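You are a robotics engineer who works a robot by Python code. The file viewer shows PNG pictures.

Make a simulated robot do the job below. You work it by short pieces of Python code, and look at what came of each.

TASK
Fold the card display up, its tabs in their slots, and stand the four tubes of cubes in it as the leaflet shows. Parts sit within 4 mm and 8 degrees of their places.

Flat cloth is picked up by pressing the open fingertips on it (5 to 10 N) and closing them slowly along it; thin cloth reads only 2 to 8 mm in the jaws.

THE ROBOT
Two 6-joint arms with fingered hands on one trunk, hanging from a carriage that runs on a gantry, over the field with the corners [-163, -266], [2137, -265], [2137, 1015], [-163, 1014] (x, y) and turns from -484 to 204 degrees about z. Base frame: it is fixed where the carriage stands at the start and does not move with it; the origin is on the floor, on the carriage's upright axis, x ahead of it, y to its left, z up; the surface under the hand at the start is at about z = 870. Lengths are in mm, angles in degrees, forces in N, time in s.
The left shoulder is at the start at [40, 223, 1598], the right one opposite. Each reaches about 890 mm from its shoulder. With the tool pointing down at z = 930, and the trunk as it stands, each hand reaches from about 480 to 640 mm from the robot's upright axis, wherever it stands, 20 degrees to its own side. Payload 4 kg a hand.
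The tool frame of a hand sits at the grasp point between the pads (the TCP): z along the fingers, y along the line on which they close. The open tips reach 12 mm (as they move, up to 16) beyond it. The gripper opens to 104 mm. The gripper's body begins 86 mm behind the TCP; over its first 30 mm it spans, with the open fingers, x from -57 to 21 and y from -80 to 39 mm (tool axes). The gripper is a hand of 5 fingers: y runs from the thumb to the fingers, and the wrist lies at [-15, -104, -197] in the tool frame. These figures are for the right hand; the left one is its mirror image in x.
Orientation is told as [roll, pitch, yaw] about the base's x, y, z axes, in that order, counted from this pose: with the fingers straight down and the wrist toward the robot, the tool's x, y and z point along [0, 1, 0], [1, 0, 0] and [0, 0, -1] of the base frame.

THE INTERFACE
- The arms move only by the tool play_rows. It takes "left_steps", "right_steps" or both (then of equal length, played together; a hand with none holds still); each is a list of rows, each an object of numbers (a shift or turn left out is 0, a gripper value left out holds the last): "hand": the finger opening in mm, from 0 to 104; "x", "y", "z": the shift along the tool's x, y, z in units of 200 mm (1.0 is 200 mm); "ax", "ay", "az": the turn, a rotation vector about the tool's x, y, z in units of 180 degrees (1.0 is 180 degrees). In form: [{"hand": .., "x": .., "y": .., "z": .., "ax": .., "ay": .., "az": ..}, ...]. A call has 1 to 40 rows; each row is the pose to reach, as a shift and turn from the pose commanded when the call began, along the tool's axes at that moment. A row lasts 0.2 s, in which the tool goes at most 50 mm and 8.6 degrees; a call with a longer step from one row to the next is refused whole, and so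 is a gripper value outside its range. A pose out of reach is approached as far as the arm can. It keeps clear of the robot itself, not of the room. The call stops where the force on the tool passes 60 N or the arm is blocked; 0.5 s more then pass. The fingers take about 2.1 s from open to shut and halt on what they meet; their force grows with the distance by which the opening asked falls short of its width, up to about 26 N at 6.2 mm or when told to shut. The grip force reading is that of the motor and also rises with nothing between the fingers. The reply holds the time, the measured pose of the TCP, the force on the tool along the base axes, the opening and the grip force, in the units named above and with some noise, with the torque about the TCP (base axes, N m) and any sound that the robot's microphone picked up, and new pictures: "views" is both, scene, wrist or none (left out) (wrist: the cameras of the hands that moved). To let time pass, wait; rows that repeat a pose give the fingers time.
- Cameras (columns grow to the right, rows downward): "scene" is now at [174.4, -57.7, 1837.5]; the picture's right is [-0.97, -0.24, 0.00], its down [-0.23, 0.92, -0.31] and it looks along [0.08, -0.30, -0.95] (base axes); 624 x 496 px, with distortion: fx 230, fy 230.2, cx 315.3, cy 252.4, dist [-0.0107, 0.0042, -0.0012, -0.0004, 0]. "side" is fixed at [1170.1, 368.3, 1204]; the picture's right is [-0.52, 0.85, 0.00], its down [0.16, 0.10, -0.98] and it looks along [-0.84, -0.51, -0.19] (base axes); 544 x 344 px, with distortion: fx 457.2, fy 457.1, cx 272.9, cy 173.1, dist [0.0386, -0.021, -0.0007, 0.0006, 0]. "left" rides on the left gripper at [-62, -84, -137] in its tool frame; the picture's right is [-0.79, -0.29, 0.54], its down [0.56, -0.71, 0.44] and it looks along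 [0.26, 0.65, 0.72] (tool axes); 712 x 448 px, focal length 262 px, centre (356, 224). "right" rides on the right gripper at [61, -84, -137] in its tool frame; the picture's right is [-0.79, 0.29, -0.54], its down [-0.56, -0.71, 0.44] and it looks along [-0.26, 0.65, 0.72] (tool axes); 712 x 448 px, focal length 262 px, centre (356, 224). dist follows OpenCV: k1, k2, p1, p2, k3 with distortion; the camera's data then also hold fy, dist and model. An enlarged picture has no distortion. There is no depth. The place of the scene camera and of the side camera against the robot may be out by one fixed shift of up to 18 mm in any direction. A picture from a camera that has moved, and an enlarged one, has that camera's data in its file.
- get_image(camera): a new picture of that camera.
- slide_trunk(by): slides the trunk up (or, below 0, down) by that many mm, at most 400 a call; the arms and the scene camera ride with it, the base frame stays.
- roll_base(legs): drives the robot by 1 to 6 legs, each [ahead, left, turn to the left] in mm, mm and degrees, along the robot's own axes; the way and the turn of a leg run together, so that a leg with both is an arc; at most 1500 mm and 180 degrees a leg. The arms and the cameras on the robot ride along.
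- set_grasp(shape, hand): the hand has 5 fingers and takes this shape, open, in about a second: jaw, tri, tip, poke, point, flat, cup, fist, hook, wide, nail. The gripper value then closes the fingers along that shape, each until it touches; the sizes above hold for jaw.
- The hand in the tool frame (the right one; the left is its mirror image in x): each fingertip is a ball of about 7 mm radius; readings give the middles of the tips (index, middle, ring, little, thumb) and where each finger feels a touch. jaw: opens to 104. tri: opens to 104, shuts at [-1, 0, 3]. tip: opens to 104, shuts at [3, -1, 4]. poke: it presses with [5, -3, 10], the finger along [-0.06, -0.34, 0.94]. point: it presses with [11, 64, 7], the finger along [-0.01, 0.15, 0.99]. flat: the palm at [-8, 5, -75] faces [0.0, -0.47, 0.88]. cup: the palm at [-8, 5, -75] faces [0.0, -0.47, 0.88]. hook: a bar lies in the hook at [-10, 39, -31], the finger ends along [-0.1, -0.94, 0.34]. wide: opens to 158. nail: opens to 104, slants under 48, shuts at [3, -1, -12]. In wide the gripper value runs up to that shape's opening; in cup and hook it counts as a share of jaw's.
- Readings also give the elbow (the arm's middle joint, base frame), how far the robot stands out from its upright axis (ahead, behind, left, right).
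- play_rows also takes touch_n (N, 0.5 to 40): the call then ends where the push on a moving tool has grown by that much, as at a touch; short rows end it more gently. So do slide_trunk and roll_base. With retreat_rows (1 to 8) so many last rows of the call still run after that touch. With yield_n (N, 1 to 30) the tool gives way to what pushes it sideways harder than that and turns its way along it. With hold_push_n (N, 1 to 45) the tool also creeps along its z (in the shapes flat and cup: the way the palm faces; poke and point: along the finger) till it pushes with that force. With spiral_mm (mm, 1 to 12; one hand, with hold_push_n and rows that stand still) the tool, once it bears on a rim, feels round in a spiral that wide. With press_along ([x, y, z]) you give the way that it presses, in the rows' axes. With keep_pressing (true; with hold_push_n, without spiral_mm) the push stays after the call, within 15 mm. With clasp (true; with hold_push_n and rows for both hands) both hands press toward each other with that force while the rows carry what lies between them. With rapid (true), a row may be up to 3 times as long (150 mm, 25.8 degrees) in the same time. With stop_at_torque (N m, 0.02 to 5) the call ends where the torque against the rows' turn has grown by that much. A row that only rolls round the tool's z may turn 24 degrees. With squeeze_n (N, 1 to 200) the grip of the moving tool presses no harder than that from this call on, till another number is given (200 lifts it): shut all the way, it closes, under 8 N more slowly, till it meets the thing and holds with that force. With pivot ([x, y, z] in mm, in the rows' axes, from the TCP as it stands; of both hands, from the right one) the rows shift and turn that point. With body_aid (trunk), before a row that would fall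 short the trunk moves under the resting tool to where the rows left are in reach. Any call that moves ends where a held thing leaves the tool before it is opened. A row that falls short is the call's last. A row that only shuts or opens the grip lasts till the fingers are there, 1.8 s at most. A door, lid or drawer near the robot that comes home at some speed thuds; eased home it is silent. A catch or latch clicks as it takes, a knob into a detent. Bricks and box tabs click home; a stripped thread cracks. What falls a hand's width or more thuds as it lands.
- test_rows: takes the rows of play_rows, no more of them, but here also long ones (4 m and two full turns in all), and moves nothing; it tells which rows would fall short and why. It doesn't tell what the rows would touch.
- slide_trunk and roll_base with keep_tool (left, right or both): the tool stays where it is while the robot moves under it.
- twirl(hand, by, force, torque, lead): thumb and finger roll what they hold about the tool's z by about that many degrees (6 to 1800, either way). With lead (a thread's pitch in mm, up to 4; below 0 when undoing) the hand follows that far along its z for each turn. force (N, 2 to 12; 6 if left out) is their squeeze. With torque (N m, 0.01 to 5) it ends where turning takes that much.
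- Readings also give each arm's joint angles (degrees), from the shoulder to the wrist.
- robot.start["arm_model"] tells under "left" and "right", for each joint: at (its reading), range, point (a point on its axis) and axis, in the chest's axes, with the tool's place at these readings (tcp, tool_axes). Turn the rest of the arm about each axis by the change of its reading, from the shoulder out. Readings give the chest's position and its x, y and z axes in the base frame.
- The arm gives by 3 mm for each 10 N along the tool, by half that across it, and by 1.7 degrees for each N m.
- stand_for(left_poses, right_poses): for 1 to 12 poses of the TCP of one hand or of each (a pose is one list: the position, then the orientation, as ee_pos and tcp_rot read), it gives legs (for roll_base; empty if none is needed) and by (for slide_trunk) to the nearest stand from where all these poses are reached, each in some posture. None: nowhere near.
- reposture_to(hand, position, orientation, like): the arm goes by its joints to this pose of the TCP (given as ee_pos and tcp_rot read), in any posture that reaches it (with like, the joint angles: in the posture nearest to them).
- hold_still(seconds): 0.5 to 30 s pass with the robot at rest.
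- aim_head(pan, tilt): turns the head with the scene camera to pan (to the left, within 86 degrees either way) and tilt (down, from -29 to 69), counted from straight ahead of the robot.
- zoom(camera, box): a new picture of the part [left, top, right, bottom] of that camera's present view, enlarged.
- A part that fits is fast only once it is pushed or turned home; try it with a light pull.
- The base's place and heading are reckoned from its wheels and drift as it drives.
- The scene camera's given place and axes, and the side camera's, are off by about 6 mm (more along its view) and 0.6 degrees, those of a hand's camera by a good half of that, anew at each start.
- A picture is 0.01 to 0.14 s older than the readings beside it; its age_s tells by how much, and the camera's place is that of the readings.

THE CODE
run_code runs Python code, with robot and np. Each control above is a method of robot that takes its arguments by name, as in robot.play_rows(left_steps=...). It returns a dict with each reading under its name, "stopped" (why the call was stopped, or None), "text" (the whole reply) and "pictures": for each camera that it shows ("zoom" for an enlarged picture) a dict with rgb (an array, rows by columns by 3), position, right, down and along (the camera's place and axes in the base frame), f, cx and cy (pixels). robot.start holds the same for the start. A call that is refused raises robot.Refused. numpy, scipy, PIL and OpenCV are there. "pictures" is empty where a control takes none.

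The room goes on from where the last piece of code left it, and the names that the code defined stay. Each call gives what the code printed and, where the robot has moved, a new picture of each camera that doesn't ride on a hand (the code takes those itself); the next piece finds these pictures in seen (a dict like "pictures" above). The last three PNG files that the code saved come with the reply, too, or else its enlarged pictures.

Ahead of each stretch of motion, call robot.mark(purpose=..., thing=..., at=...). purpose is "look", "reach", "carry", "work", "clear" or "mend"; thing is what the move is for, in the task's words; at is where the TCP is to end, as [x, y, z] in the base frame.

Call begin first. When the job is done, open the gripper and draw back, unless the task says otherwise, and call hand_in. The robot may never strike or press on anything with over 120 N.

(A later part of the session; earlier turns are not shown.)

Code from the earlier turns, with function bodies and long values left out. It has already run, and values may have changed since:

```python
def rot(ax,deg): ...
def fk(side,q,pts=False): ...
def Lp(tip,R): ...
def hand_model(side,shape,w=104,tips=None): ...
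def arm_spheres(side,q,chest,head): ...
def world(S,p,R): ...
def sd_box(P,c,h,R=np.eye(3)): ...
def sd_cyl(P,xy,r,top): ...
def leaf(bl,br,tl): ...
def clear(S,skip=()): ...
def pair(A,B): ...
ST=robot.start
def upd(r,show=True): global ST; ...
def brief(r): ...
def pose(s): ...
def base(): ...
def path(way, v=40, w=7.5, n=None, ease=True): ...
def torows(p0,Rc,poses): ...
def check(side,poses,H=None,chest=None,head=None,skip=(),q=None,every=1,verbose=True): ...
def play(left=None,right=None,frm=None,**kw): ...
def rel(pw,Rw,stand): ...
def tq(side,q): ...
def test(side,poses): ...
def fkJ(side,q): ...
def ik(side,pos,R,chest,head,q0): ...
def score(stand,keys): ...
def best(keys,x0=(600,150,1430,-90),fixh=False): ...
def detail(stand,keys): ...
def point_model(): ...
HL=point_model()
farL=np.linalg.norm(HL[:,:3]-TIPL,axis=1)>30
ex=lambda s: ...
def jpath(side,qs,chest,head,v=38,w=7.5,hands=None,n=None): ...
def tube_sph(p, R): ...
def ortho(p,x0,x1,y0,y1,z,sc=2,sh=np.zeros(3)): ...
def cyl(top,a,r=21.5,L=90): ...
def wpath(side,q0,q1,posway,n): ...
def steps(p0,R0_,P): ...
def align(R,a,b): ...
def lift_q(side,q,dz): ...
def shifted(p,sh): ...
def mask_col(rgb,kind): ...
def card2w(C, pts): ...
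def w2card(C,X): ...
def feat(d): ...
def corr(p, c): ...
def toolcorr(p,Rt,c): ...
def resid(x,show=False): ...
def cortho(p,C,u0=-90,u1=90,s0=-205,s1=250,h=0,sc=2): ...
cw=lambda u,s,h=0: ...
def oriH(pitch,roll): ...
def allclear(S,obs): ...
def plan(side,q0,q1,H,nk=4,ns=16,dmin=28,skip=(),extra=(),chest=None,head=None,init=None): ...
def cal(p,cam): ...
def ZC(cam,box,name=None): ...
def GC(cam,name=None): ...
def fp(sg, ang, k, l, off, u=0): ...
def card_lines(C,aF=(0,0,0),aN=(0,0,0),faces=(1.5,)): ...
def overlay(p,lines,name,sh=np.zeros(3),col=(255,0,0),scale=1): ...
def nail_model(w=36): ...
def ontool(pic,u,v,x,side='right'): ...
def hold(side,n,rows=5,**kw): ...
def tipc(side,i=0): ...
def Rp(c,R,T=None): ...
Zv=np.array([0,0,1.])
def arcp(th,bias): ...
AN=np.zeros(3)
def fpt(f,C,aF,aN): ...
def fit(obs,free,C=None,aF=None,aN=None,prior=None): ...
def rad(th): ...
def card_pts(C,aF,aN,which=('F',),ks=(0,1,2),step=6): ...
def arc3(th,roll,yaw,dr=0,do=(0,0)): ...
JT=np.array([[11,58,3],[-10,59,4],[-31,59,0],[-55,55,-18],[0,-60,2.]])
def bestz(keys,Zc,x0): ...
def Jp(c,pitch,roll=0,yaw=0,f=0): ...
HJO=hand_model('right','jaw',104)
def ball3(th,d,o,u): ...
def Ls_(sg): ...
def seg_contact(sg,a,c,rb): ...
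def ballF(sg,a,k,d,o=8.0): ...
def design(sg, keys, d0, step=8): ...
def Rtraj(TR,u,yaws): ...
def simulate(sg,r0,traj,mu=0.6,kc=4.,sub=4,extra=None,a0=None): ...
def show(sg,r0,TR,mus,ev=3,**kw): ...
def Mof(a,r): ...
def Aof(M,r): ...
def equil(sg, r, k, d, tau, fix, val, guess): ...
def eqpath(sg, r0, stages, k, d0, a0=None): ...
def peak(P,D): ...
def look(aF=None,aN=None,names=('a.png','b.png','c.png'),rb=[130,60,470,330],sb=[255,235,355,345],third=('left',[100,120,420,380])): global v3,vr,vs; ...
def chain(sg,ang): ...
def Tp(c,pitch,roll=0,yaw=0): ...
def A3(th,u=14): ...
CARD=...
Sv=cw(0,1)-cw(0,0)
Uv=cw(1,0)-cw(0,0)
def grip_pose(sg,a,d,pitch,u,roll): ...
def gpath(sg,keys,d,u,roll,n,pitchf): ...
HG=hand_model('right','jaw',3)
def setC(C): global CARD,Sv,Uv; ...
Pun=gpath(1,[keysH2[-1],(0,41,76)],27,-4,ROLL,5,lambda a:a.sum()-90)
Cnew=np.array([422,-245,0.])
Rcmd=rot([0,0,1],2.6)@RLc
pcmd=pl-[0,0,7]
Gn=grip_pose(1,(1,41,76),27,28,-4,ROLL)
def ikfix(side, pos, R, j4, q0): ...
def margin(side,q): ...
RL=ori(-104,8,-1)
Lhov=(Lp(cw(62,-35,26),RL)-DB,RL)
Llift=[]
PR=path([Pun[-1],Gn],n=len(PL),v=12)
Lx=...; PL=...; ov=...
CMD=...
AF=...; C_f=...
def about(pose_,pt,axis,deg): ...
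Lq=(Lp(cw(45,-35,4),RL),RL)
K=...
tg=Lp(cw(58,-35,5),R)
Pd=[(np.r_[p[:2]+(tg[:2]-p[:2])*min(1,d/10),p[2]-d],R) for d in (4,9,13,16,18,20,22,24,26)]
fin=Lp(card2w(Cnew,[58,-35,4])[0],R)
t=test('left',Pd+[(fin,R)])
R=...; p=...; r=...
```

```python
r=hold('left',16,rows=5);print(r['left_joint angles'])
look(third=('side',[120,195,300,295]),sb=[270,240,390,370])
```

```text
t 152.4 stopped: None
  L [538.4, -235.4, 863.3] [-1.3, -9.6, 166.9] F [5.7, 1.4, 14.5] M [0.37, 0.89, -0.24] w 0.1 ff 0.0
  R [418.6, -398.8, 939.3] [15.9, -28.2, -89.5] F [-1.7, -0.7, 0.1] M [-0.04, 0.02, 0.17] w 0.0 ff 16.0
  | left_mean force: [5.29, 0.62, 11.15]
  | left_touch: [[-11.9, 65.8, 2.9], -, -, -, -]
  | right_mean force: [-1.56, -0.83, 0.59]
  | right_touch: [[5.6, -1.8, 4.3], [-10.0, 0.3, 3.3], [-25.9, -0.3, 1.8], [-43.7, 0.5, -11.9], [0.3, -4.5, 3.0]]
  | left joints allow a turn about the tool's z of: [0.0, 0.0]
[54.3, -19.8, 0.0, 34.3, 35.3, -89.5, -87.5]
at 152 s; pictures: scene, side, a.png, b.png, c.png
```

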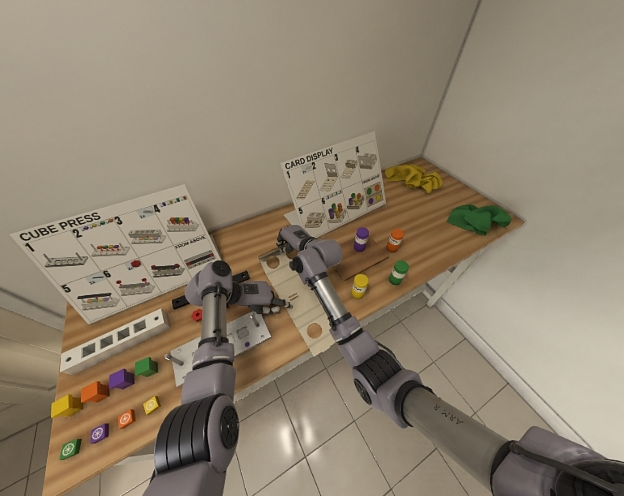

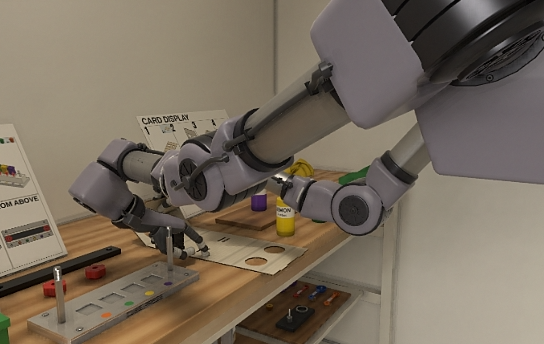

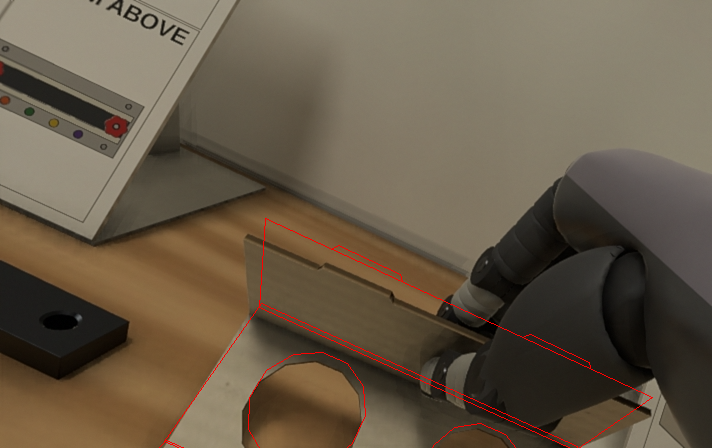

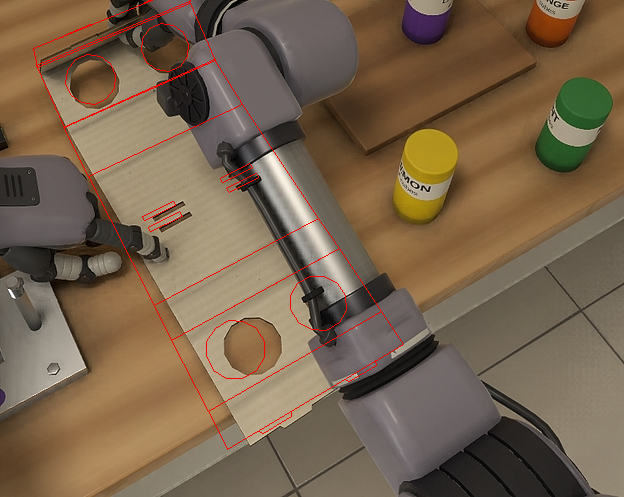

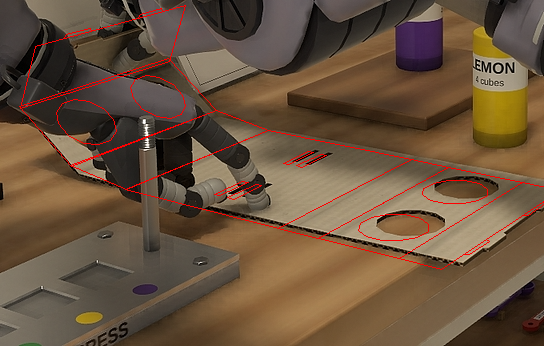

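```python
C_f,AF,_=fit([(vs,('N',1,31,38),253,346),(vs,('N',2,30.5,78),250,445),(vs,('B',38,6),168,211),(vs,('B',38,-6),175,222),(vs,('F',1,31,38),94,82),(vr,('F',2,53.5,78),245,239),(vr,('F',1,62,78),249,316),(v3,('N',1,31,38),412,226),(v3,('N',1,31,-38),467,190),(v3,('N',2,30.5,78),462,262)],[0,1,2,3,4,5],C=[416,-242,2.5])
setC(C_f);gp=w2card(CARD,CMD[0]+CMD[1]@[0,0,3.5]);print(gp,fp(1,AF,2,27,0))
def gmove(sg,cmd,a0,keys,n,d=27):
    # move the hand with the pinched end panel, from crease angles a0 through keys
    K=np.array([a0]+keys,float);t=np.r_[0,np.cumsum(np.abs(np.diff(K,axis=0)).sum(1))];ts=np.linspace(0,1,n+1)[1:];ts=(ts*.5+.5*(.5-.5*np.cos(np.pi*ts)))*t[-1]
    x0=card2w(CARD,fp(sg,a0,2,d,0))[0];out=[]
    for x in ts:
        a=np.array([np.interp(x,t,K[:,i]) for i in range(3)]);M=rot(Uv,-sg*(a.sum()-K[0].sum()))
        out.append((card2w(CARD,fp(sg,a,2,d,0))[0]+M@(cmd[0]-x0),M@cmd[1]))
    return out
P=gmove(1,CMD,AF,[(52,24,AF.sum()+22-76)],10)
SL=np.vstack([world(HL,*pose('left')),arm_spheres('left',np.array(ST['left_joint angles']),*base())])
A,_=check('right',P,HG);print([round(pair(a,SL)) for a in A]);t=test('right',P);print(t[:150],steps(*CMD,P))
if t.startswith('every'):
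    robot.mark(purpose='work',thing='card display',at=P[-1][0].tolist())
    r=play(right=P+[P[-1]]*3,frm={'right':CMD});CMD=P[-1];AF=np.array([52,24,AF.sum()+22-76])
    look(third=('side',[110,170,290,280]),sb=[270,240,390,370])
```

```text
C [415.13, -242.16, 2.5] F [ 5.6 30.2 82.1] N [0. 0. 0.] res [-0.6  0.1  0.2  1.2  0.2  0.5 -0.   0.3 -0.2  1.8  0.5  0.4  1.1 -1.2 -1.  -2.4 -0.6 -2.4  0.7  0.3]
[ -4.1 158.8  64.8] [  0. 160.  64.]
right n 10 ikerr 0.2 margin (np.float64(8.4), 'J1', 9) clear (49, 'yellow', 9) q end [ 15.  -2. 100.  24. -29. -12.]
[87, 89, 91, 94, 96, 97, 98, 97, 96, 96]
every row is in reach
right fingertips at the last pose, as now bent (base frame): [[421.0, -338.0, 996.0], [405.0, -341.0, 995.0], [389.0, -343.0, 99 (np.float64(11.089572151175718), np.float64(2.7995934690622217))
t 155.2 stopped: None
  L [538.0, -234.8, 866.3] [-1.3, -10.2, 166.9] F [1.4, 1.1, 15.5] M [0.38, 0.95, -0.11] w 0.1 ff 0.1
  R [414.9, -335.2, 994.0] [17.0, -49.9, -90.3] F [-1.1, -1.0, -2.0] M [0.02, 0.04, 0.15] w 0.0 ff 16.3
  | left_mean force: [1.45, 1.9, 17.22]
  | left_touch: [[-12.4, 63.5, 4.1], -, -, -, -]
  | right_mean force: [-1.1, -0.73, -2.26]
  | right_touch: [[5.8, -1.5, 3.4], [-10.4, -1.0, 1.8], [-25.2, -1.7, 0.0], [-44.2, -0.5, -12.2], [-0.1, -4.5, 2.6]]
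  | right joints allow a turn about the tool's z of: [20.0, -170.0]
at 155 s; pictures: scene, side, a.png, b.png, c.png
```

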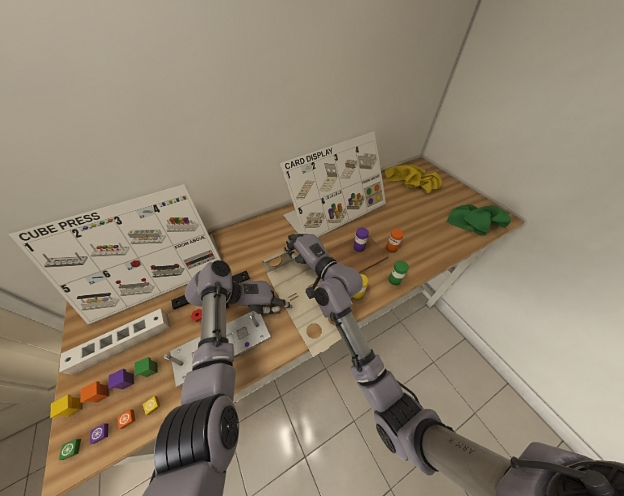

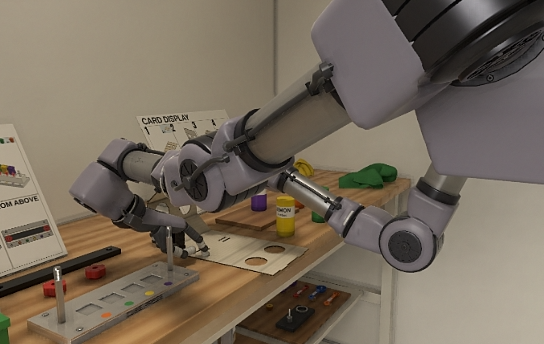

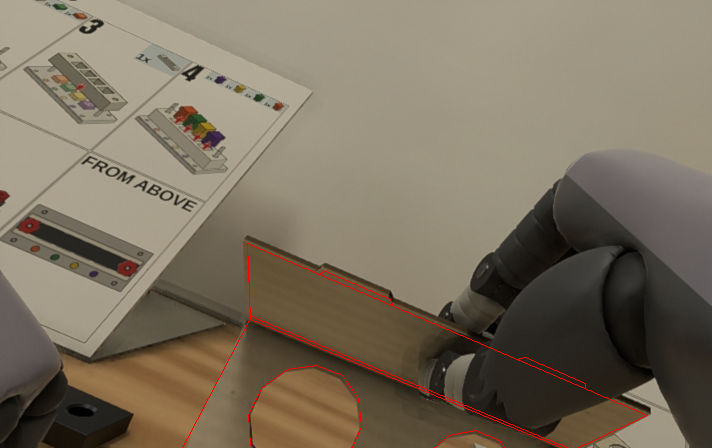

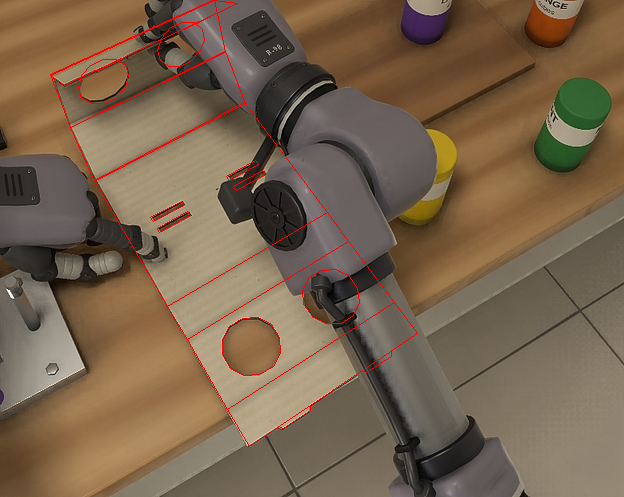

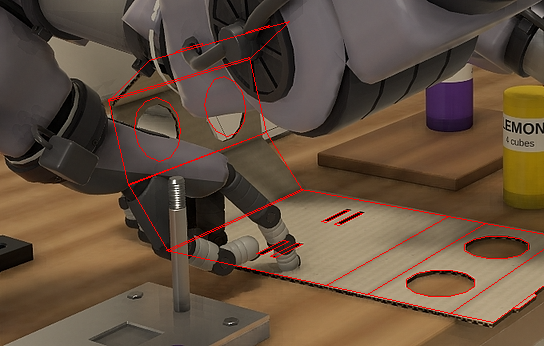

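```python
aR=np.array([28,38,77.])
print(w2card(CARD,CMD[0]+CMD[1]@JT[0]))
P0=gmove(1,CMD,AF,[(40,32,72)],3)
P0=[(a[0],a[1],w) for a,w in zip(P0,(0,12,30))]
P=P0+path([P0[-1],Jp((6,150,140),34,12,0)+(85,),Jp((10,176,105),5,5,5)+(104,),Jp((11,168,68),-22,0,8)+(104,)],v=26,w=7)
A,_=check('right',P);CP=card_pts(CARD,aR,AN);print([round(pair(a,SL)) for a in A],[round(pair(a,CP)) for a in A],[round(a[2]) for a in P]);t=test('right',P);print(t[:100],steps(*CMD,P))
```

```text
[  4.2 129.1 166.1]
right n 16 ikerr 0.1 margin (np.float64(7.2), 'J2', 15) clear (27, 'yellow', 2) q end [ 66.  -5.  34.   2. -85.  -4.]
[96, 90, 84, 90, 87, 84, 84, 85, 87, 89, 91, 93, 96, 98, 101, 102] [-3, 4, 13, 17, 24, 31, 34, 34, 30, 25, 22, 21, 20, 19, 17, 17] [0, 12, 30, 39, 57, 74, 87, 91, 95, 99, 103, 104, 104, 104, 104, 104]
every row is in reach
right fingertips at the last pose, as now bent (base frame): [[419.0, -358.0,  (np.float64(6.508744086634357), np.float64(6.458124311537782))
at 155 s; pictures: scene, side
```

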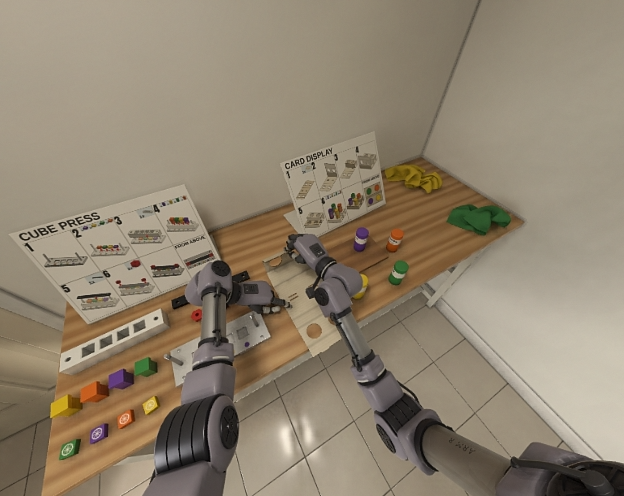

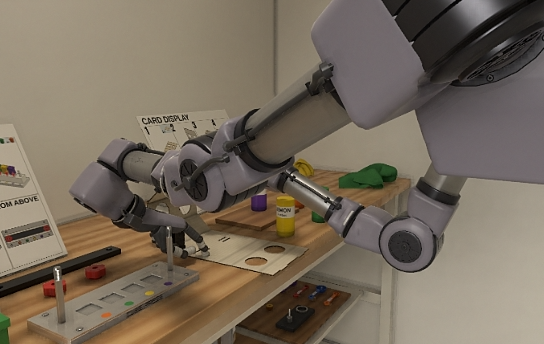

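```python
import inspect
robot.mark(purpose='reach',thing='top panel of the tall flap of the card display',at=[float(x) for x in P[-1][0]])
r=play(right=P,frm={'right':CMD},squeeze_n=200)
CMD=P[-1]
look(aF=aR,sb=[270,240,390,370], third=('side',[110,170,290,280]))
```

```text
t 158.9 stopped: None
  L [538.2, -236.4, 867.0] [-1.1, -10.0, 166.8] F [1.2, 0.6, 18.0] M [0.38, 1.0, -0.16] w 0.1 ff 0.1
  R [412.1, -358.7, 963.9] [3.2, 21.8, -78.7] F [-0.7, -0.4, -0.6] M [-0.02, -0.03, -0.03] w 97.3 ff 0.1
  | left_touch: [[-11.3, 61.5, 4.6], -, -, -, -]
  | right joints allow a turn about the tool's z of: [40.0, -10.0]
at 160 s; pictures: scene, side, a.png, b.png, c.png
```

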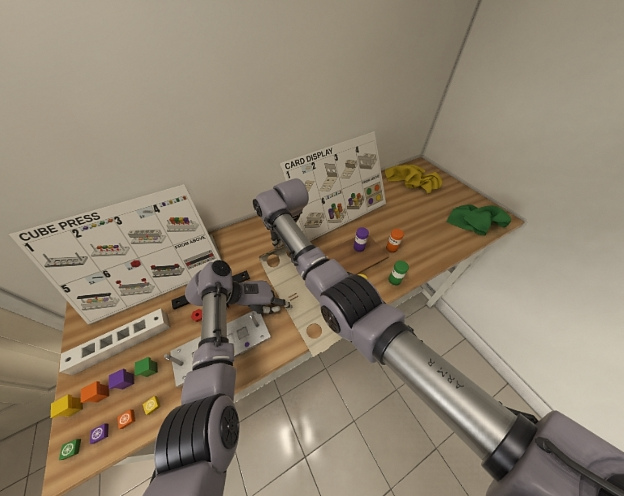

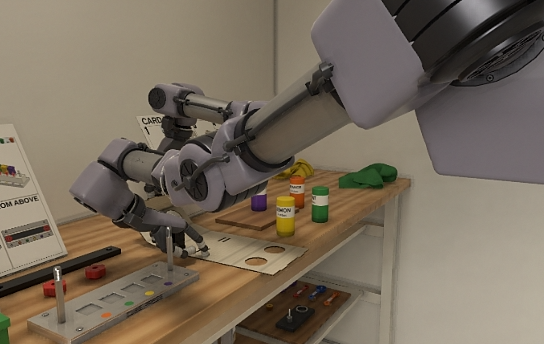

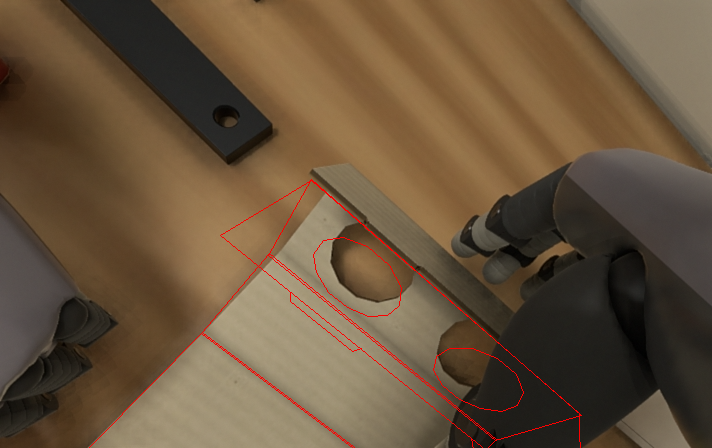

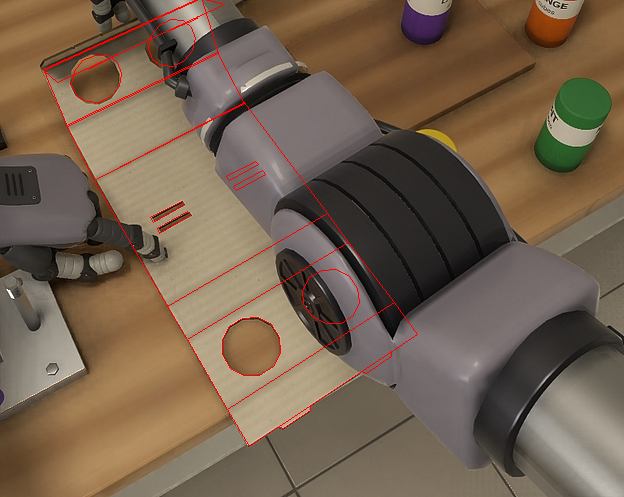

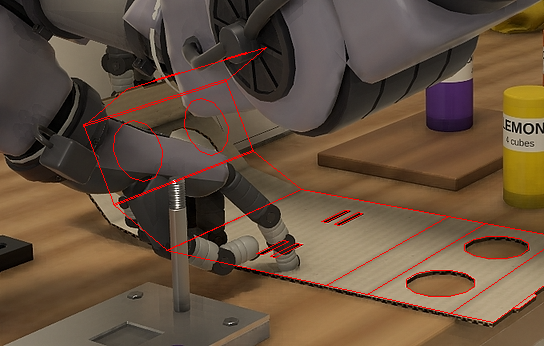

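```python
vr=ZC('right',[200,130,420,290],'a.png'); vs=ZC('scene',[250,235,320,291],'b.png'); v3=ZC('side',[120,200,220,263],'c.png')
print(vr['rgb'].shape,vs['rgb'].shape,v3['rgb'].shape)
```

```text
(448, 712, 3) (497, 624, 3) (346, 544, 3)
at 164 s; pictures: a.png, b.png, c.png
```

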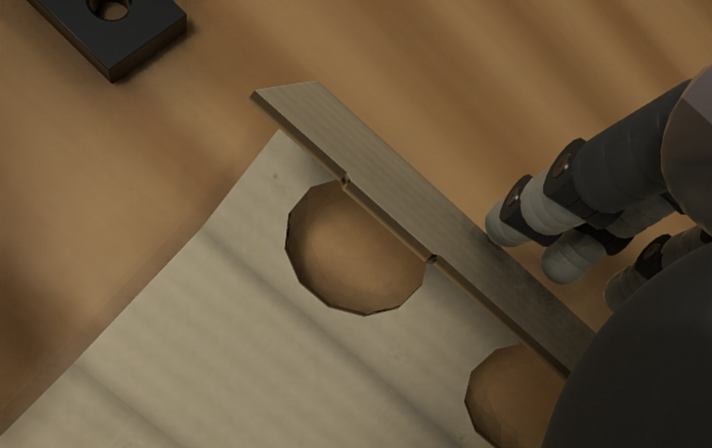

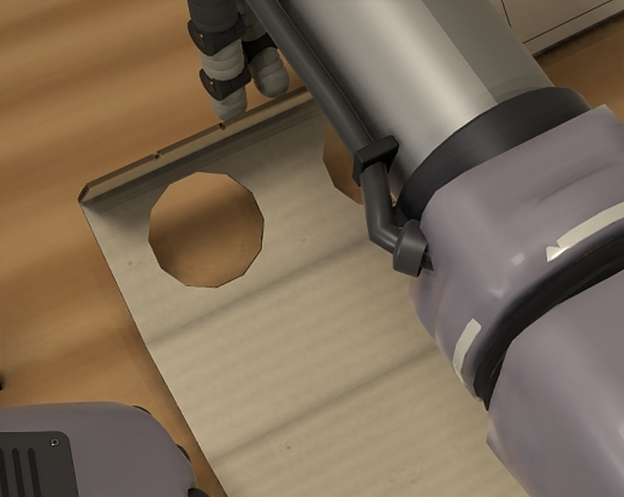

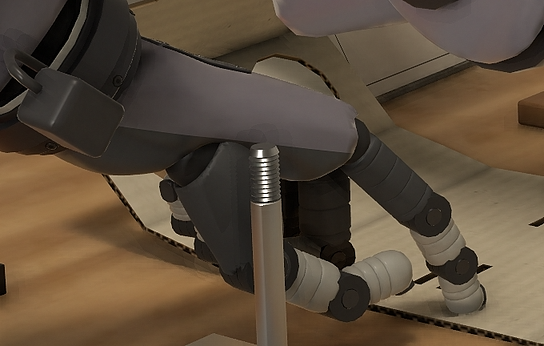

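```python
obs=[(vr,('F',2,53.5,78,0),254,93),(vr,('F',2,0,78,-1.5),316,81),(vr,('F',1,0,78),205,226),(vr,('F',0,0,78),78,360),(vr,('F',1,31,38),356,247),
(vs,('F',1,0,78),146,342),(vs,('F',0,0,78),203,456),(vs,('F',2,53.5,78,0),81,197),(vs,('F',1,31,38),206,230),(v3,('F',1,0,78,0),146,232)]
C1,a1,_=fit(obs,[3,4,5],aF=[20,25,70])
C1,a1,_=fit(obs,[0,1,2,3,4,5],aF=[20,25,70])
LL=card_lines(C1,a1,AN);overlay(vr,LL,'a.png');overlay(vs,LL,'b.png');overlay(v3,LL,'c.png')
print([tipc('right',i).round(1) for i in range(5)])
```

```text
C [415.13, -242.16, 2.5] F [11.7 25.8 88.7] N [0. 0. 0.] res [-0.4  0.7  1.  -1.  -3.6  1.9 -3.5  2.5 -0.7 -0.1 -1.6  3.   0.9  3.6  0.6 -1.2 -2.1  1.4 -1.7 -0.6]
C [414.26, -244.66, 2.44] F [ 9.9 34.3 82.2] N [0. 0. 0.] res [-0.6  1.4  1.3 -0.5 -0.6  1.  -0.2  0.9  0.6  0.3 -1.4  1.5  0.7  1.1  1.8 -2.5 -1.3  0.1 -3.   0.2]
[array([ 10.9, 168.9,  67.5]), array([ -8.9, 170.5,  64.1]), array([-30.8, 172.6,  67.7]), array([-53.6, 174.3,  84.1]), array([-16.5,  62. , 110.5])]
at 164 s; pictures: a.png, b.png, c.png
```

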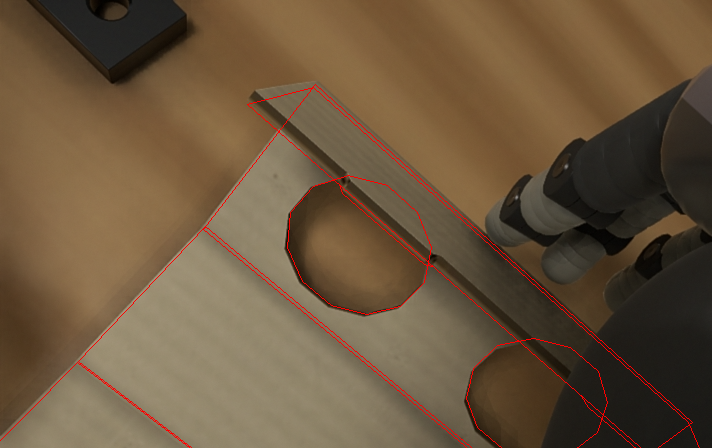

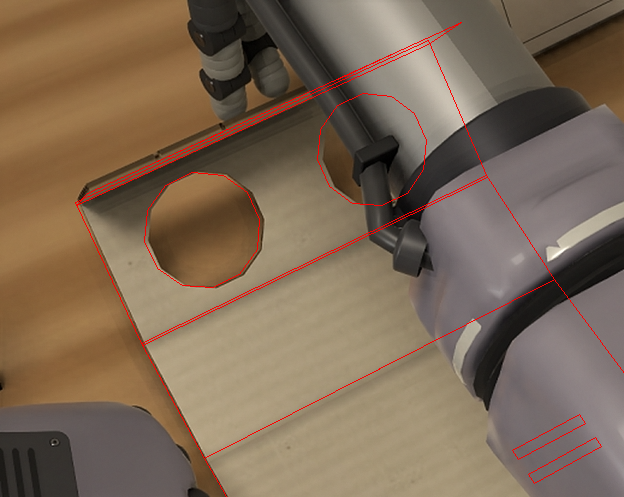

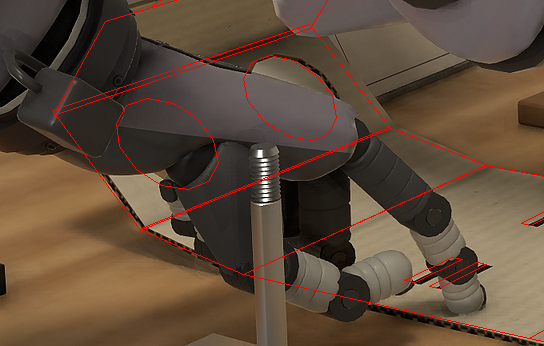

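```python
AF=np.array([10.5,32,84.]); aR=AF.copy()
def tabpos(sg,a):
    Pp,D=chain(sg,a);return Pp[3]+3*D[2][0]
def mk(keys,d0,sg=1,k=1,step=7):
    K=np.array(keys,float);t=np.r_[0,np.cumsum(np.abs(np.diff(K[:,:2],axis=0)).sum(1))];ts=np.linspace(0,t[-1],int(t[-1]/step)+2);out=[]
    for x in ts:
        v=np.array([np.interp(x,t,K[:,i]) for i in range(4)]);d=d0-8.5*np.radians(v[:2].sum()-K[0,:2].sum())+sg*7*np.radians(v[3]-K[0,3])
        out.append(([ballF(sg,v[:3],k,d)],v[3]))
    return out
TR=mk([(10.5,32,84,-22),(28,46,84,-22),(50,60,84,-15),(70,76,84,-5),(77,96,84,0)],51)
show(1,aR,TR,[0.3,0.6],ev=2)
for a in [(77,96,84),(80,96,84),(84,95.5,84),(75,104,84)]: print(a,tabpos(1,a).round(1))
```

```text
mu 0.3
   [160.  45.] a [15. 35. 84.] set [10. 32. 84.] N [0.1] T/N [0.3] [(1, 50)]
   [147.  58.] a [23. 39. 84.] set [10. 32. 84.] N [0.4] T/N [0.3] [(1, 47)]
   [134.  69.] a [32. 43. 84.] set [13. 32. 84.] N [0.6] T/N [0.3] [(1, 45)]
   [118.  77.] a [42. 46. 84.] set [19. 32. 84.] N [0.8] T/N [0.3] [(1, 42)]
   [103.  82.] a [52. 48. 84.] set [25. 32. 84.] N [1.] T/N [0.3] [(1, 39)]
   [87. 83.] a [62. 51. 84.] set [31. 32. 84.] N [1.3] T/N [0.3] [(1, 36)]
   [73. 82.] a [72. 53. 84.] set [37. 32. 84.] N [1.6] T/N [0.3] [(1, 32)]
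   [60. 78.] a [82. 55. 84.] set [43. 32. 84.] N [2.1] T/N [0.3] [(1, 28)]
   [52. 71.] a [93. 54. 84.] set [50. 32. 84.] N [2.6] T/N [0.3] [(1, 21)]
   [47. 64.] a [105.  47.  84.] set [57. 32. 84.] N [3.1] T/N [0.3] [(1, 12)]
   [47. 64.] a [105.  47.  84.] set [57. 32. 84.] N [3.1] T/N [0.3] [(1, 12)]
mu 0.6
   [160.  45.] a [15. 35. 84.] set [10. 32. 84.] N [0.1] T/N [0.5] [(1, 50)]
   [147.  58.] a [23. 40. 84.] set [10. 32. 84.] N [0.4] T/N [0.6] [(1, 47)]
   [134.  69.] a [31. 46. 84.] set [12. 32. 84.] N [0.7] T/N [0.6] [(1, 45)]
   [118.  77.] a [40. 49. 84.] set [18. 32. 84.] N [1.] T/N [0.6] [(1, 43)]
   [103.  82.] a [49. 54. 84.] set [23. 32. 84.] N [1.3] T/N [0.6] [(1, 41)]
   [87. 83.] a [57. 60. 84.] set [28. 32. 84.] N [1.8] T/N [0.6] [(1, 39)]
   [73. 82.] a [63. 68. 84.] set [32. 35. 84.] N [2.2] T/N [0.5] [(1, 38)]
   [60. 78.] a [70. 75. 84.] set [36. 39. 84.] N [2.4] T/N [0.3] [(1, 37)]
   [52. 71.] a [74. 85. 84.] set [38. 46. 84.] N [2.8] T/N [0.2] [(1, 36)]
   [47. 64.] a [76. 96. 84.] set [40. 52. 84.] N [3.1] T/N [0.] [(1, 35)]
   [47. 64.] a [76. 96. 84.] set [40. 52. 84.] N [3.1] T/N [0.] [(1, 35)]
(77, 96, 84) [5.7 4.6]
(80, 96, 84) [5.5 1.3]
(84, 95.5, 84) [ 5.  -2.4]
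(75, 104, 84) [13.  -3.4]
at 164 s; pictures: none, as the robot has not moved
```

```python
KEY=[(22,40,84,-22),(42,47,84,-20),(64,54,84,-14),(80,64,84,-7),(85,78,84,-2),(80,92,84,0)]
TR=mk(KEY,56)
show(1,aR,mk([(10.5,32,84,-22)]+KEY,59),[0.3,0.5],ev=2)
for a in KEY: print(a,tabpos(1,a[:3]).round(1))
way=[(CMD[0],CMD[1],104),Jp((11,179,59),-22,0,8),Jp((11,178,48),-22,0,8),Jp((11,165,49),-22,0,8)]+[Jp((11,c[0][0],c[0][1]),p,0,8) for c,p in TR]
PA=path(way,v=8,w=4)
print(len(PA));print(test('right',PA[:40]))
Ss,q=check('right',PA,H=HJO)
SLn=np.vstack([world(HL,*pose('left')),arm_spheres('left',np.array(ST['left_joint angles']),*base())])
print([round(pair(S,SLn)) for S in Ss])
print([round(pair(card_pts(CARD,a[:3],AN),SLn)) for a in KEY])
```

```text
mu 0.3
   [165.  51.] a [15. 35. 84.] set [10. 32. 84.] N [0.1] T/N [0.1] [(1, 58)]
   [150.  66.] a [24. 40. 84.] set [10. 32. 84.] N [0.4] T/N [0.2] [(1, 56)]
   [133.  80.] a [33. 45. 84.] set [14. 32. 84.] N [0.6] T/N [0.3] [(1, 54)]
   [114.  89.] a [44. 48. 84.] set [20. 32. 84.] N [0.8] T/N [0.3] [(1, 52)]
   [94. 94.] a [54. 51. 84.] set [27. 32. 84.] N [0.9] T/N [0.3] [(1, 50)]
   [74. 95.] a [65. 55. 84.] set [33. 32. 84.] N [1.2] T/N [0.3] [(1, 49)]
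   [57. 91.] a [74. 59. 84.] set [39. 32. 84.] N [1.4] T/N [0.3] [(1, 46)]
   [43. 84.] a [83. 64. 84.] set [44. 32. 84.] N [1.8] T/N [0.3] [(1, 44)]
   [34. 75.] a [86. 75. 84.] set [46. 39. 84.] N [2.1] T/N [0.2] [(1, 43)]
   [35. 69.] a [83. 86. 84.] set [46. 46. 84.] N [2.4] T/N [0.1] [(1, 42)]
   [36. 66.] a [81. 91. 84.] set [46. 49. 84.] N [2.5] T/N [0.1] [(1, 42)]
mu 0.5
   [165.  51.] a [15. 35. 84.] set [10. 32. 84.] N [0.1] T/N [0.2] [(1, 58)]
   [150.  66.] a [23. 40. 84.] set [10. 32. 84.] N [0.4] T/N [0.4] [(1, 56)]
   [133.  80.] a [33. 45. 84.] set [14. 32. 84.] N [0.6] T/N [0.3] [(1, 54)]
   [114.  89.] a [43. 49. 84.] set [20. 32. 84.] N [0.8] T/N [0.4] [(1, 53)]
   [94. 94.] a [53. 53. 84.] set [26. 32. 84.] N [1.] T/N [0.4] [(1, 51)]
   [74. 95.] a [63. 58. 84.] set [32. 32. 84.] N [1.3] T/N [0.4] [(1, 50)]
   [57. 91.] a [71. 63. 84.] set [37. 32. 84.] N [1.6] T/N [0.4] [(1, 49)]
   [43. 84.] a [78. 70. 84.] set [41. 36. 84.] N [1.8] T/N [0.3] [(1, 48)]
   [34. 75.] a [81. 80. 84.] set [43. 43. 84.] N [2.] T/N [0.2] [(1, 47)]
   [35. 69.] a [79. 90. 84.] set [43. 48. 84.] N [2.3] T/N [0.1] [(1, 46)]
   [36. 66.] a [77. 95. 84.] set [43. 51. 84.] N [2.4] T/N [0.1] [(1, 46)]
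(22, 40, 84, -22) [100.9 105.4]
(42, 47, 84, -20) [ 53.5 104.2]
(64, 54, 84, -14) [10.2 81.5]
(80, 64, 84, -7) [-10.8  47.1]
(85, 78, 84, -2) [-9.  19.4]
(80, 92, 84, 0) [2.1 6.5]
28
every row is in reach
right fingertips at the last pose, as now bent (base frame): [[429.0, -278.0, 938.0], [409.0, -284.0, 937.0], [388.0, -287.0, 941.0], [364.0, -286.0, 959.0], [397.0, -166.0, 940.0]]
right n 28 ikerr 0.1 margin (np.float64(-10.5), 'J2', 2) clear (41, 'table', 3) q end [ 23. -10. 106.  -4. -92. -10.]
[101, 101, 99, 97, 95, 95, 96, 98, 99, 101, 102, 102, 97, 93, 88, 84, 81, 77, 74, 72, 69, 68, 67, 66, 66, 66, 65, 65]
[34, 20, 11, 1, 3, 3]
at 166 s; pictures: scene, side
```

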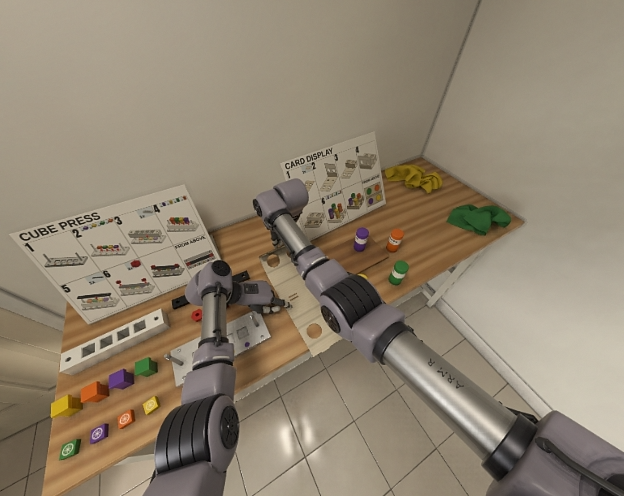

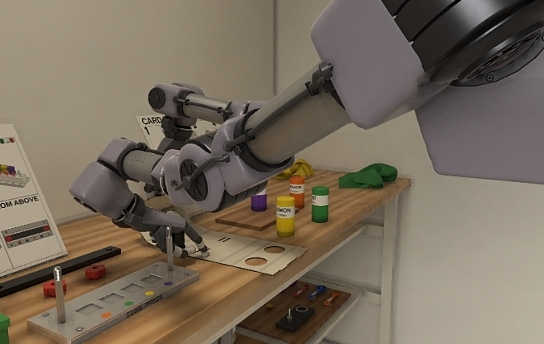

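```python
for a in [(80,64,84),(85,78,84),(80,92,84),(90,90,90)]:
    A=card_pts(CARD,a,AN);d=np.linalg.norm(A[:,None,:3]-SLn[None,:,:3],axis=2)-1.5-SLn[None,:,3];i,j=np.unravel_index(d.argmin(),d.shape)
    print(a,round(d.min(),1),w2card(CARD,A[i,:3]).round(),w2card(CARD,SLn[j,:3]).round(),SLn[j,3].round(1),j,len(HL))
print([tipc('left',i).round(1) for i in range(5)])
v=ZC('right',[0,200,330,408],'a.png'); v2=GC('left','b.png')
overlay(v2,card_lines(CARD,(80,92,84),AN),'c.png')
```

```text
(80, 64, 84) 1.0 [ 78. -11.  47.] [ 80. -24.  47.] 11.0 27 89
(85, 78, 84) 3.4 [78. 40. 63.] [94. 42. 65.] 11.0 62 89
(80, 92, 84) 3.1 [78. 44. 57.] [93. 41. 54.] 11.0 63 89
(90, 90, 90) 2.6 [78. 39. 54.] [93. 41. 54.] 11.0 63 89
[array([ 66.6, -28. ,   4.2]), array([135.8,  15.2,  49. ]), array([135.8,  31.5,  54.2]), array([132.9,  47.3,  57.5]), array([103. , -23.4,  25.8])]
at 168 s; pictures: a.png, b.png, c.png
```

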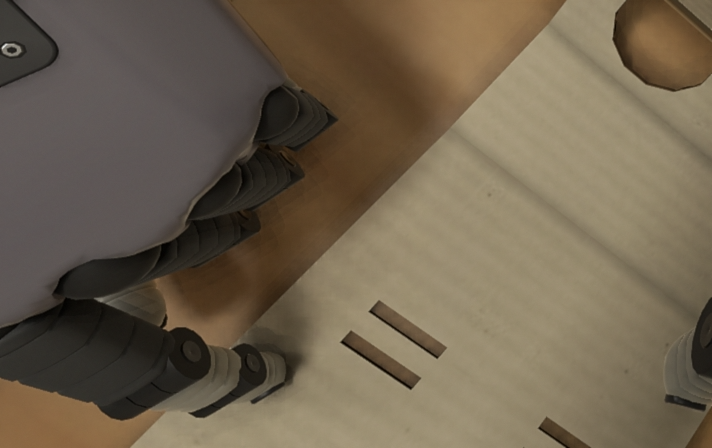

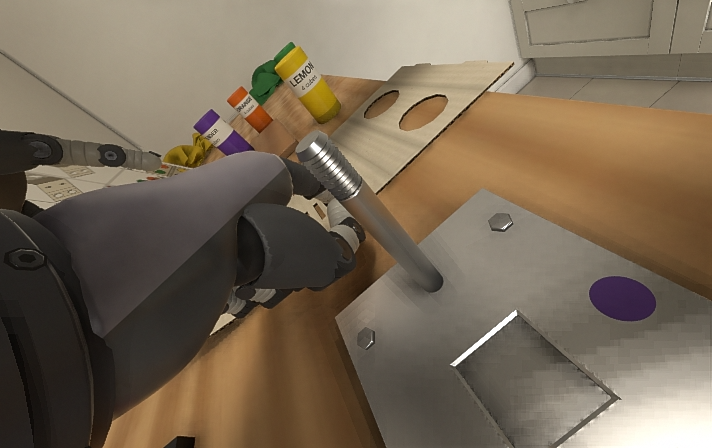

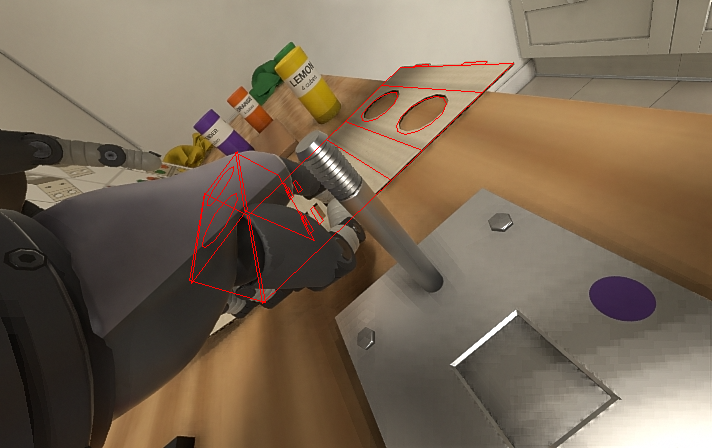

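```python
v=ZC('right',[0,200,330,408]);overlay(v,card_lines(CARD,(80,92,84),AN),'a.png');print(w2card(CARD,v['position']))
overlay(v,card_lines(CARD,(80,64,84),AN),'b.png')
vs=ZC('scene',[250,260,330,324]);overlay(vs,card_lines(CARD,(80,92,84),AN),'c.png');print(w2card(CARD,vs['position']))
```

```text
[ 42.4  81.7 252.8]
[ 159.  -337.5  680.7]
at 171 s; pictures: a.png, b.png, c.png
```

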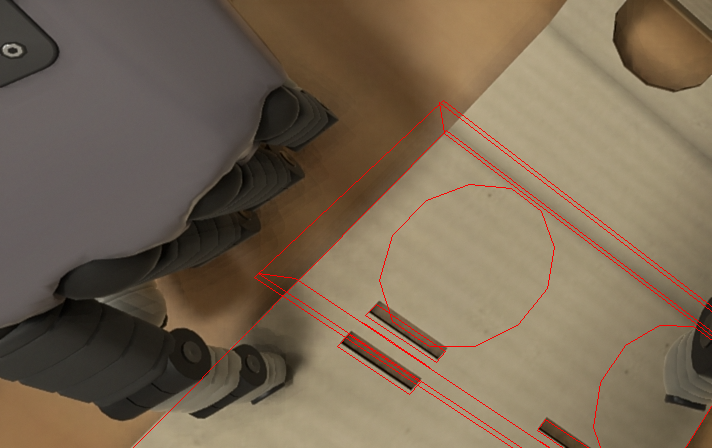

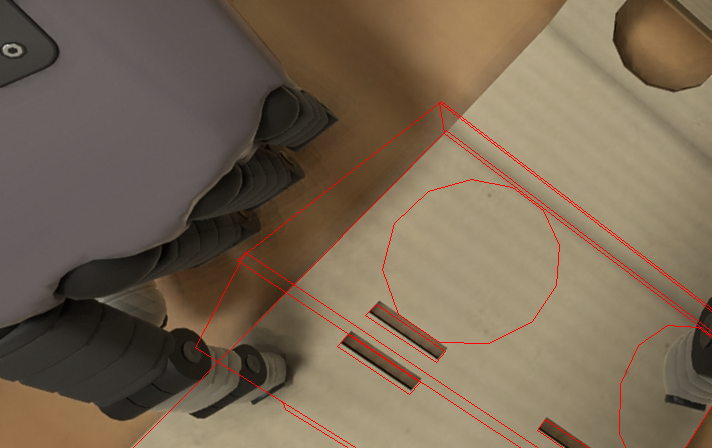

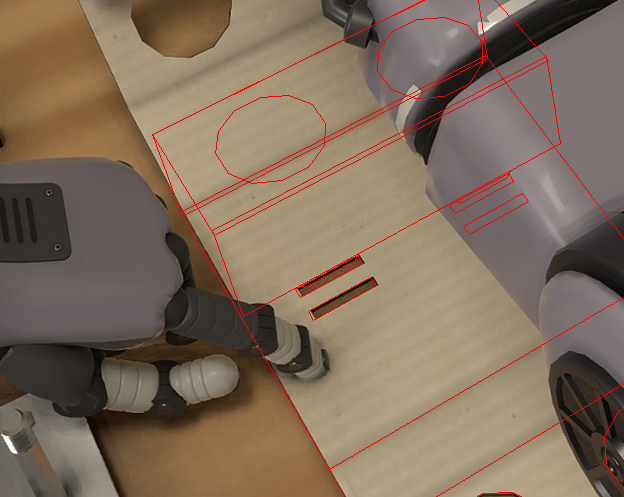

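```python
KEY=[(22,40,84,-22),(42,48,84,-20),(62,57,84,-14),(75,69,84,-7),(81,81,84,-2),(79,93,84,0)]
for a in KEY: print(a,tabpos(1,a[:3]).round(1))
TR=mk(KEY,55);print([np.round(c[0]).tolist() for c,p in TR])
way=[(CMD[0],CMD[1],104),Jp((11,180,59),-22,0,8),Jp((11,179,48),-22,0,8),Jp((11,165,49),-22,0,8)]+[Jp((11,c[0][0],c[0][1]),p,0,8) for c,p in TR[:10]]
PA=path(way,v=9,w=4)
t=test('right',PA);print(len(PA),t)
if 'every row is in reach' in t:
    robot.mark(purpose='work',thing='tall flap of the card display',at=[float(x) for x in PA[-1][0]])
    r=play(right=PA,frm={'right':CMD[:2]});CMD=PA[-1]
    look(aF=(62,57,84),sb=[250,240,370,336], third=('side',[110,170,290,280]))
    print([tipc('right',i).round(1) for i in range(5)])
```

```text
(22, 40, 84, -22) [100.9 105.4]
(42, 48, 84, -20) [ 52.3 103.2]
(62, 57, 84, -14) [11.4 79.2]
(75, 69, 84, -7) [-6.1 46.1]
(81, 81, 84, -2) [-5.7 20.4]
(79, 93, 84, 0) [3.  6.3]
[[151.0, 64.0], [144.0, 71.0], [136.0, 77.0], [127.0, 82.0], [118.0, 86.0], [109.0, 89.0], [100.0, 91.0], [91.0, 92.0], [82.0, 93.0], [73.0, 92.0], [66.0, 90.0], [59.0, 88.0], [52.0, 85.0], [46.0, 81.0], [42.0, 77.0], [38.0, 73.0], [38.0, 70.0], [38.0, 66.0]]
18 every row is in reach
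right fingertips at the last pose, as now bent (base frame): [[431.0, -315.0, 964.0], [410.0, -320.0, 962.0], [390.0, -325.0, 965.0], [366.0, -328.0, 983.0], [399.0, -206.0, 991.0]]
t 177.3 stopped: None
  L [537.8, -236.8, 867.1] [-1.1, -9.9, 166.9] F [0.9, 1.3, 15.8] M [0.43, 0.97, -0.12] w 0.1 ff 0.0
  R [409.5, -262.4, 979.4] [1.8, 12.6, -79.3] F [-1.0, -1.9, 1.0] M [-0.11, 0.0, -0.04] w 96.3 ff 0.1
  | left_touch: [[-12.2, 62.3, 4.1], -, -, -, -]
  | right_touch: [[11.1, 53.1, 7.0], -, -, -, -]
  | right joints allow a turn about the tool's z of: [90.0, -60.0]
[array([12. , 74.2, 90.9]), array([-7.4, 77.8, 88.7]), array([-29.4,  81.5,  92.5]), array([-52.9,  83.7, 111. ]), array([-14.5, -37.4, 118.1])]
at 179 s; pictures: scene, side, a.png, b.png, c.png
```

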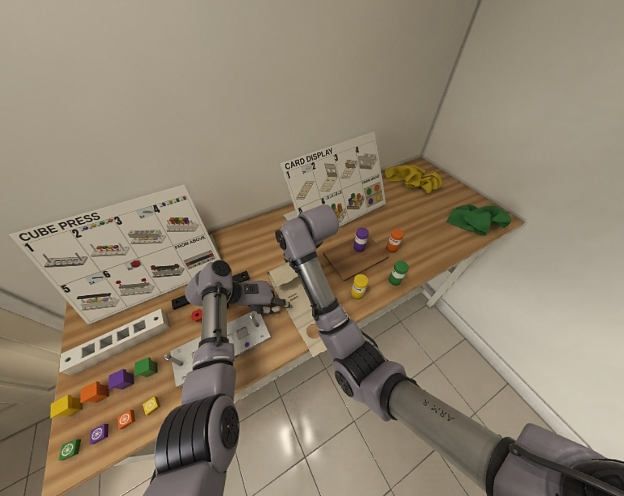

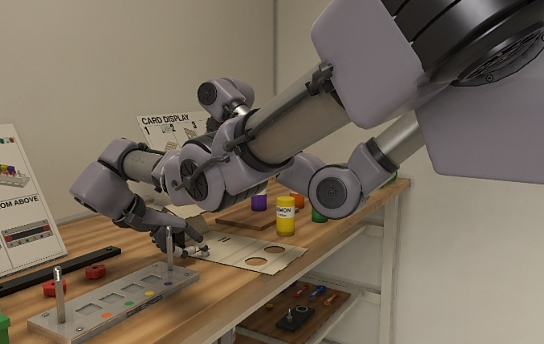

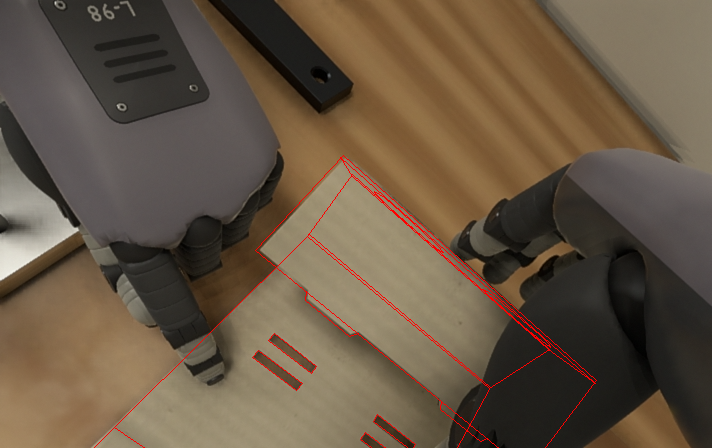

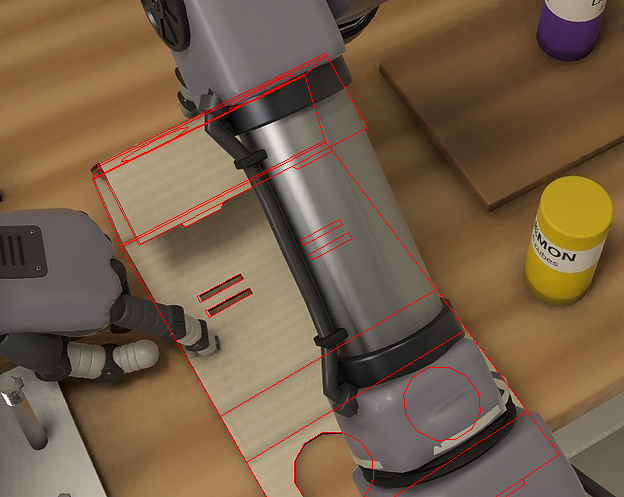

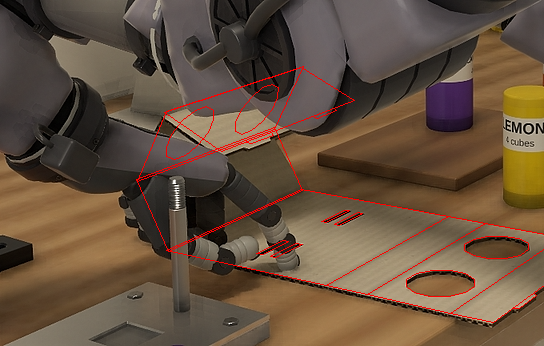

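```python
way=[CMD]+[Jp((11,c[0][0],c[0][1]),p,0,8) for c,p in TR[10:]]
PA=path(way,v=6,w=3)
t=test('right',PA);print(len(PA),t)
Ss,q=check('right',PA,H=HJO)
if 'every row is in reach' in t:
    r=play(right=PA,frm={'right':CMD[:2]});CMD=PA[-1]
    look(aF=(79,93,84),rb=[200,130,420,290],sb=[255,255,335,319], third=('side',[150,200,270,276]))
    print([tipc('right',i).round(1) for i in range(5)])
```

```text
11 every row is in reach
right fingertips at the last pose, as now bent (base frame): [[428.0, -282.0, 939.0], [407.0, -284.0, 937.0], [386.0, -288.0, 941.0], [363.0, -287.0, 959.0], [395.0, -166.0, 941.0]]
right n 11 ikerr 0.1 margin (np.float64(2.7), 'J1', 10) clear (61, 'table', 10) q end [ 23.  -9. 106.  -3. -92. -10.]
t 183.6 stopped: None
  L [537.7, -236.9, 866.5] [-1.1, -10.0, 166.9] F [1.0, 0.9, 15.3] M [0.41, 0.97, -0.06] w 95.8 ff 0.0
  R [407.3, -223.1, 941.5] [-0.3, -0.4, -79.6] F [0.5, -0.7, 2.2] M [-0.13, -0.04, 0.01] w 96.3 ff 0.2
  | left_touch: [[-13.1, 64.3, 3.4], -, -, -, -]
  | right_touch: [-, [-5.9, 62.1, 12.3], -, -, -]
  | right joints allow a turn about the tool's z of: [0.0, -70.0]
[array([10.9, 33.4, 64.4]), array([-8. , 41. , 64.5]), array([-29.9,  43.7,  69.1]), array([-53.4,  41.5,  87.7]), array([-14.9, -77.9,  66.9])]
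at 185 s; pictures: scene, side, a.png, b.png, c.png
```

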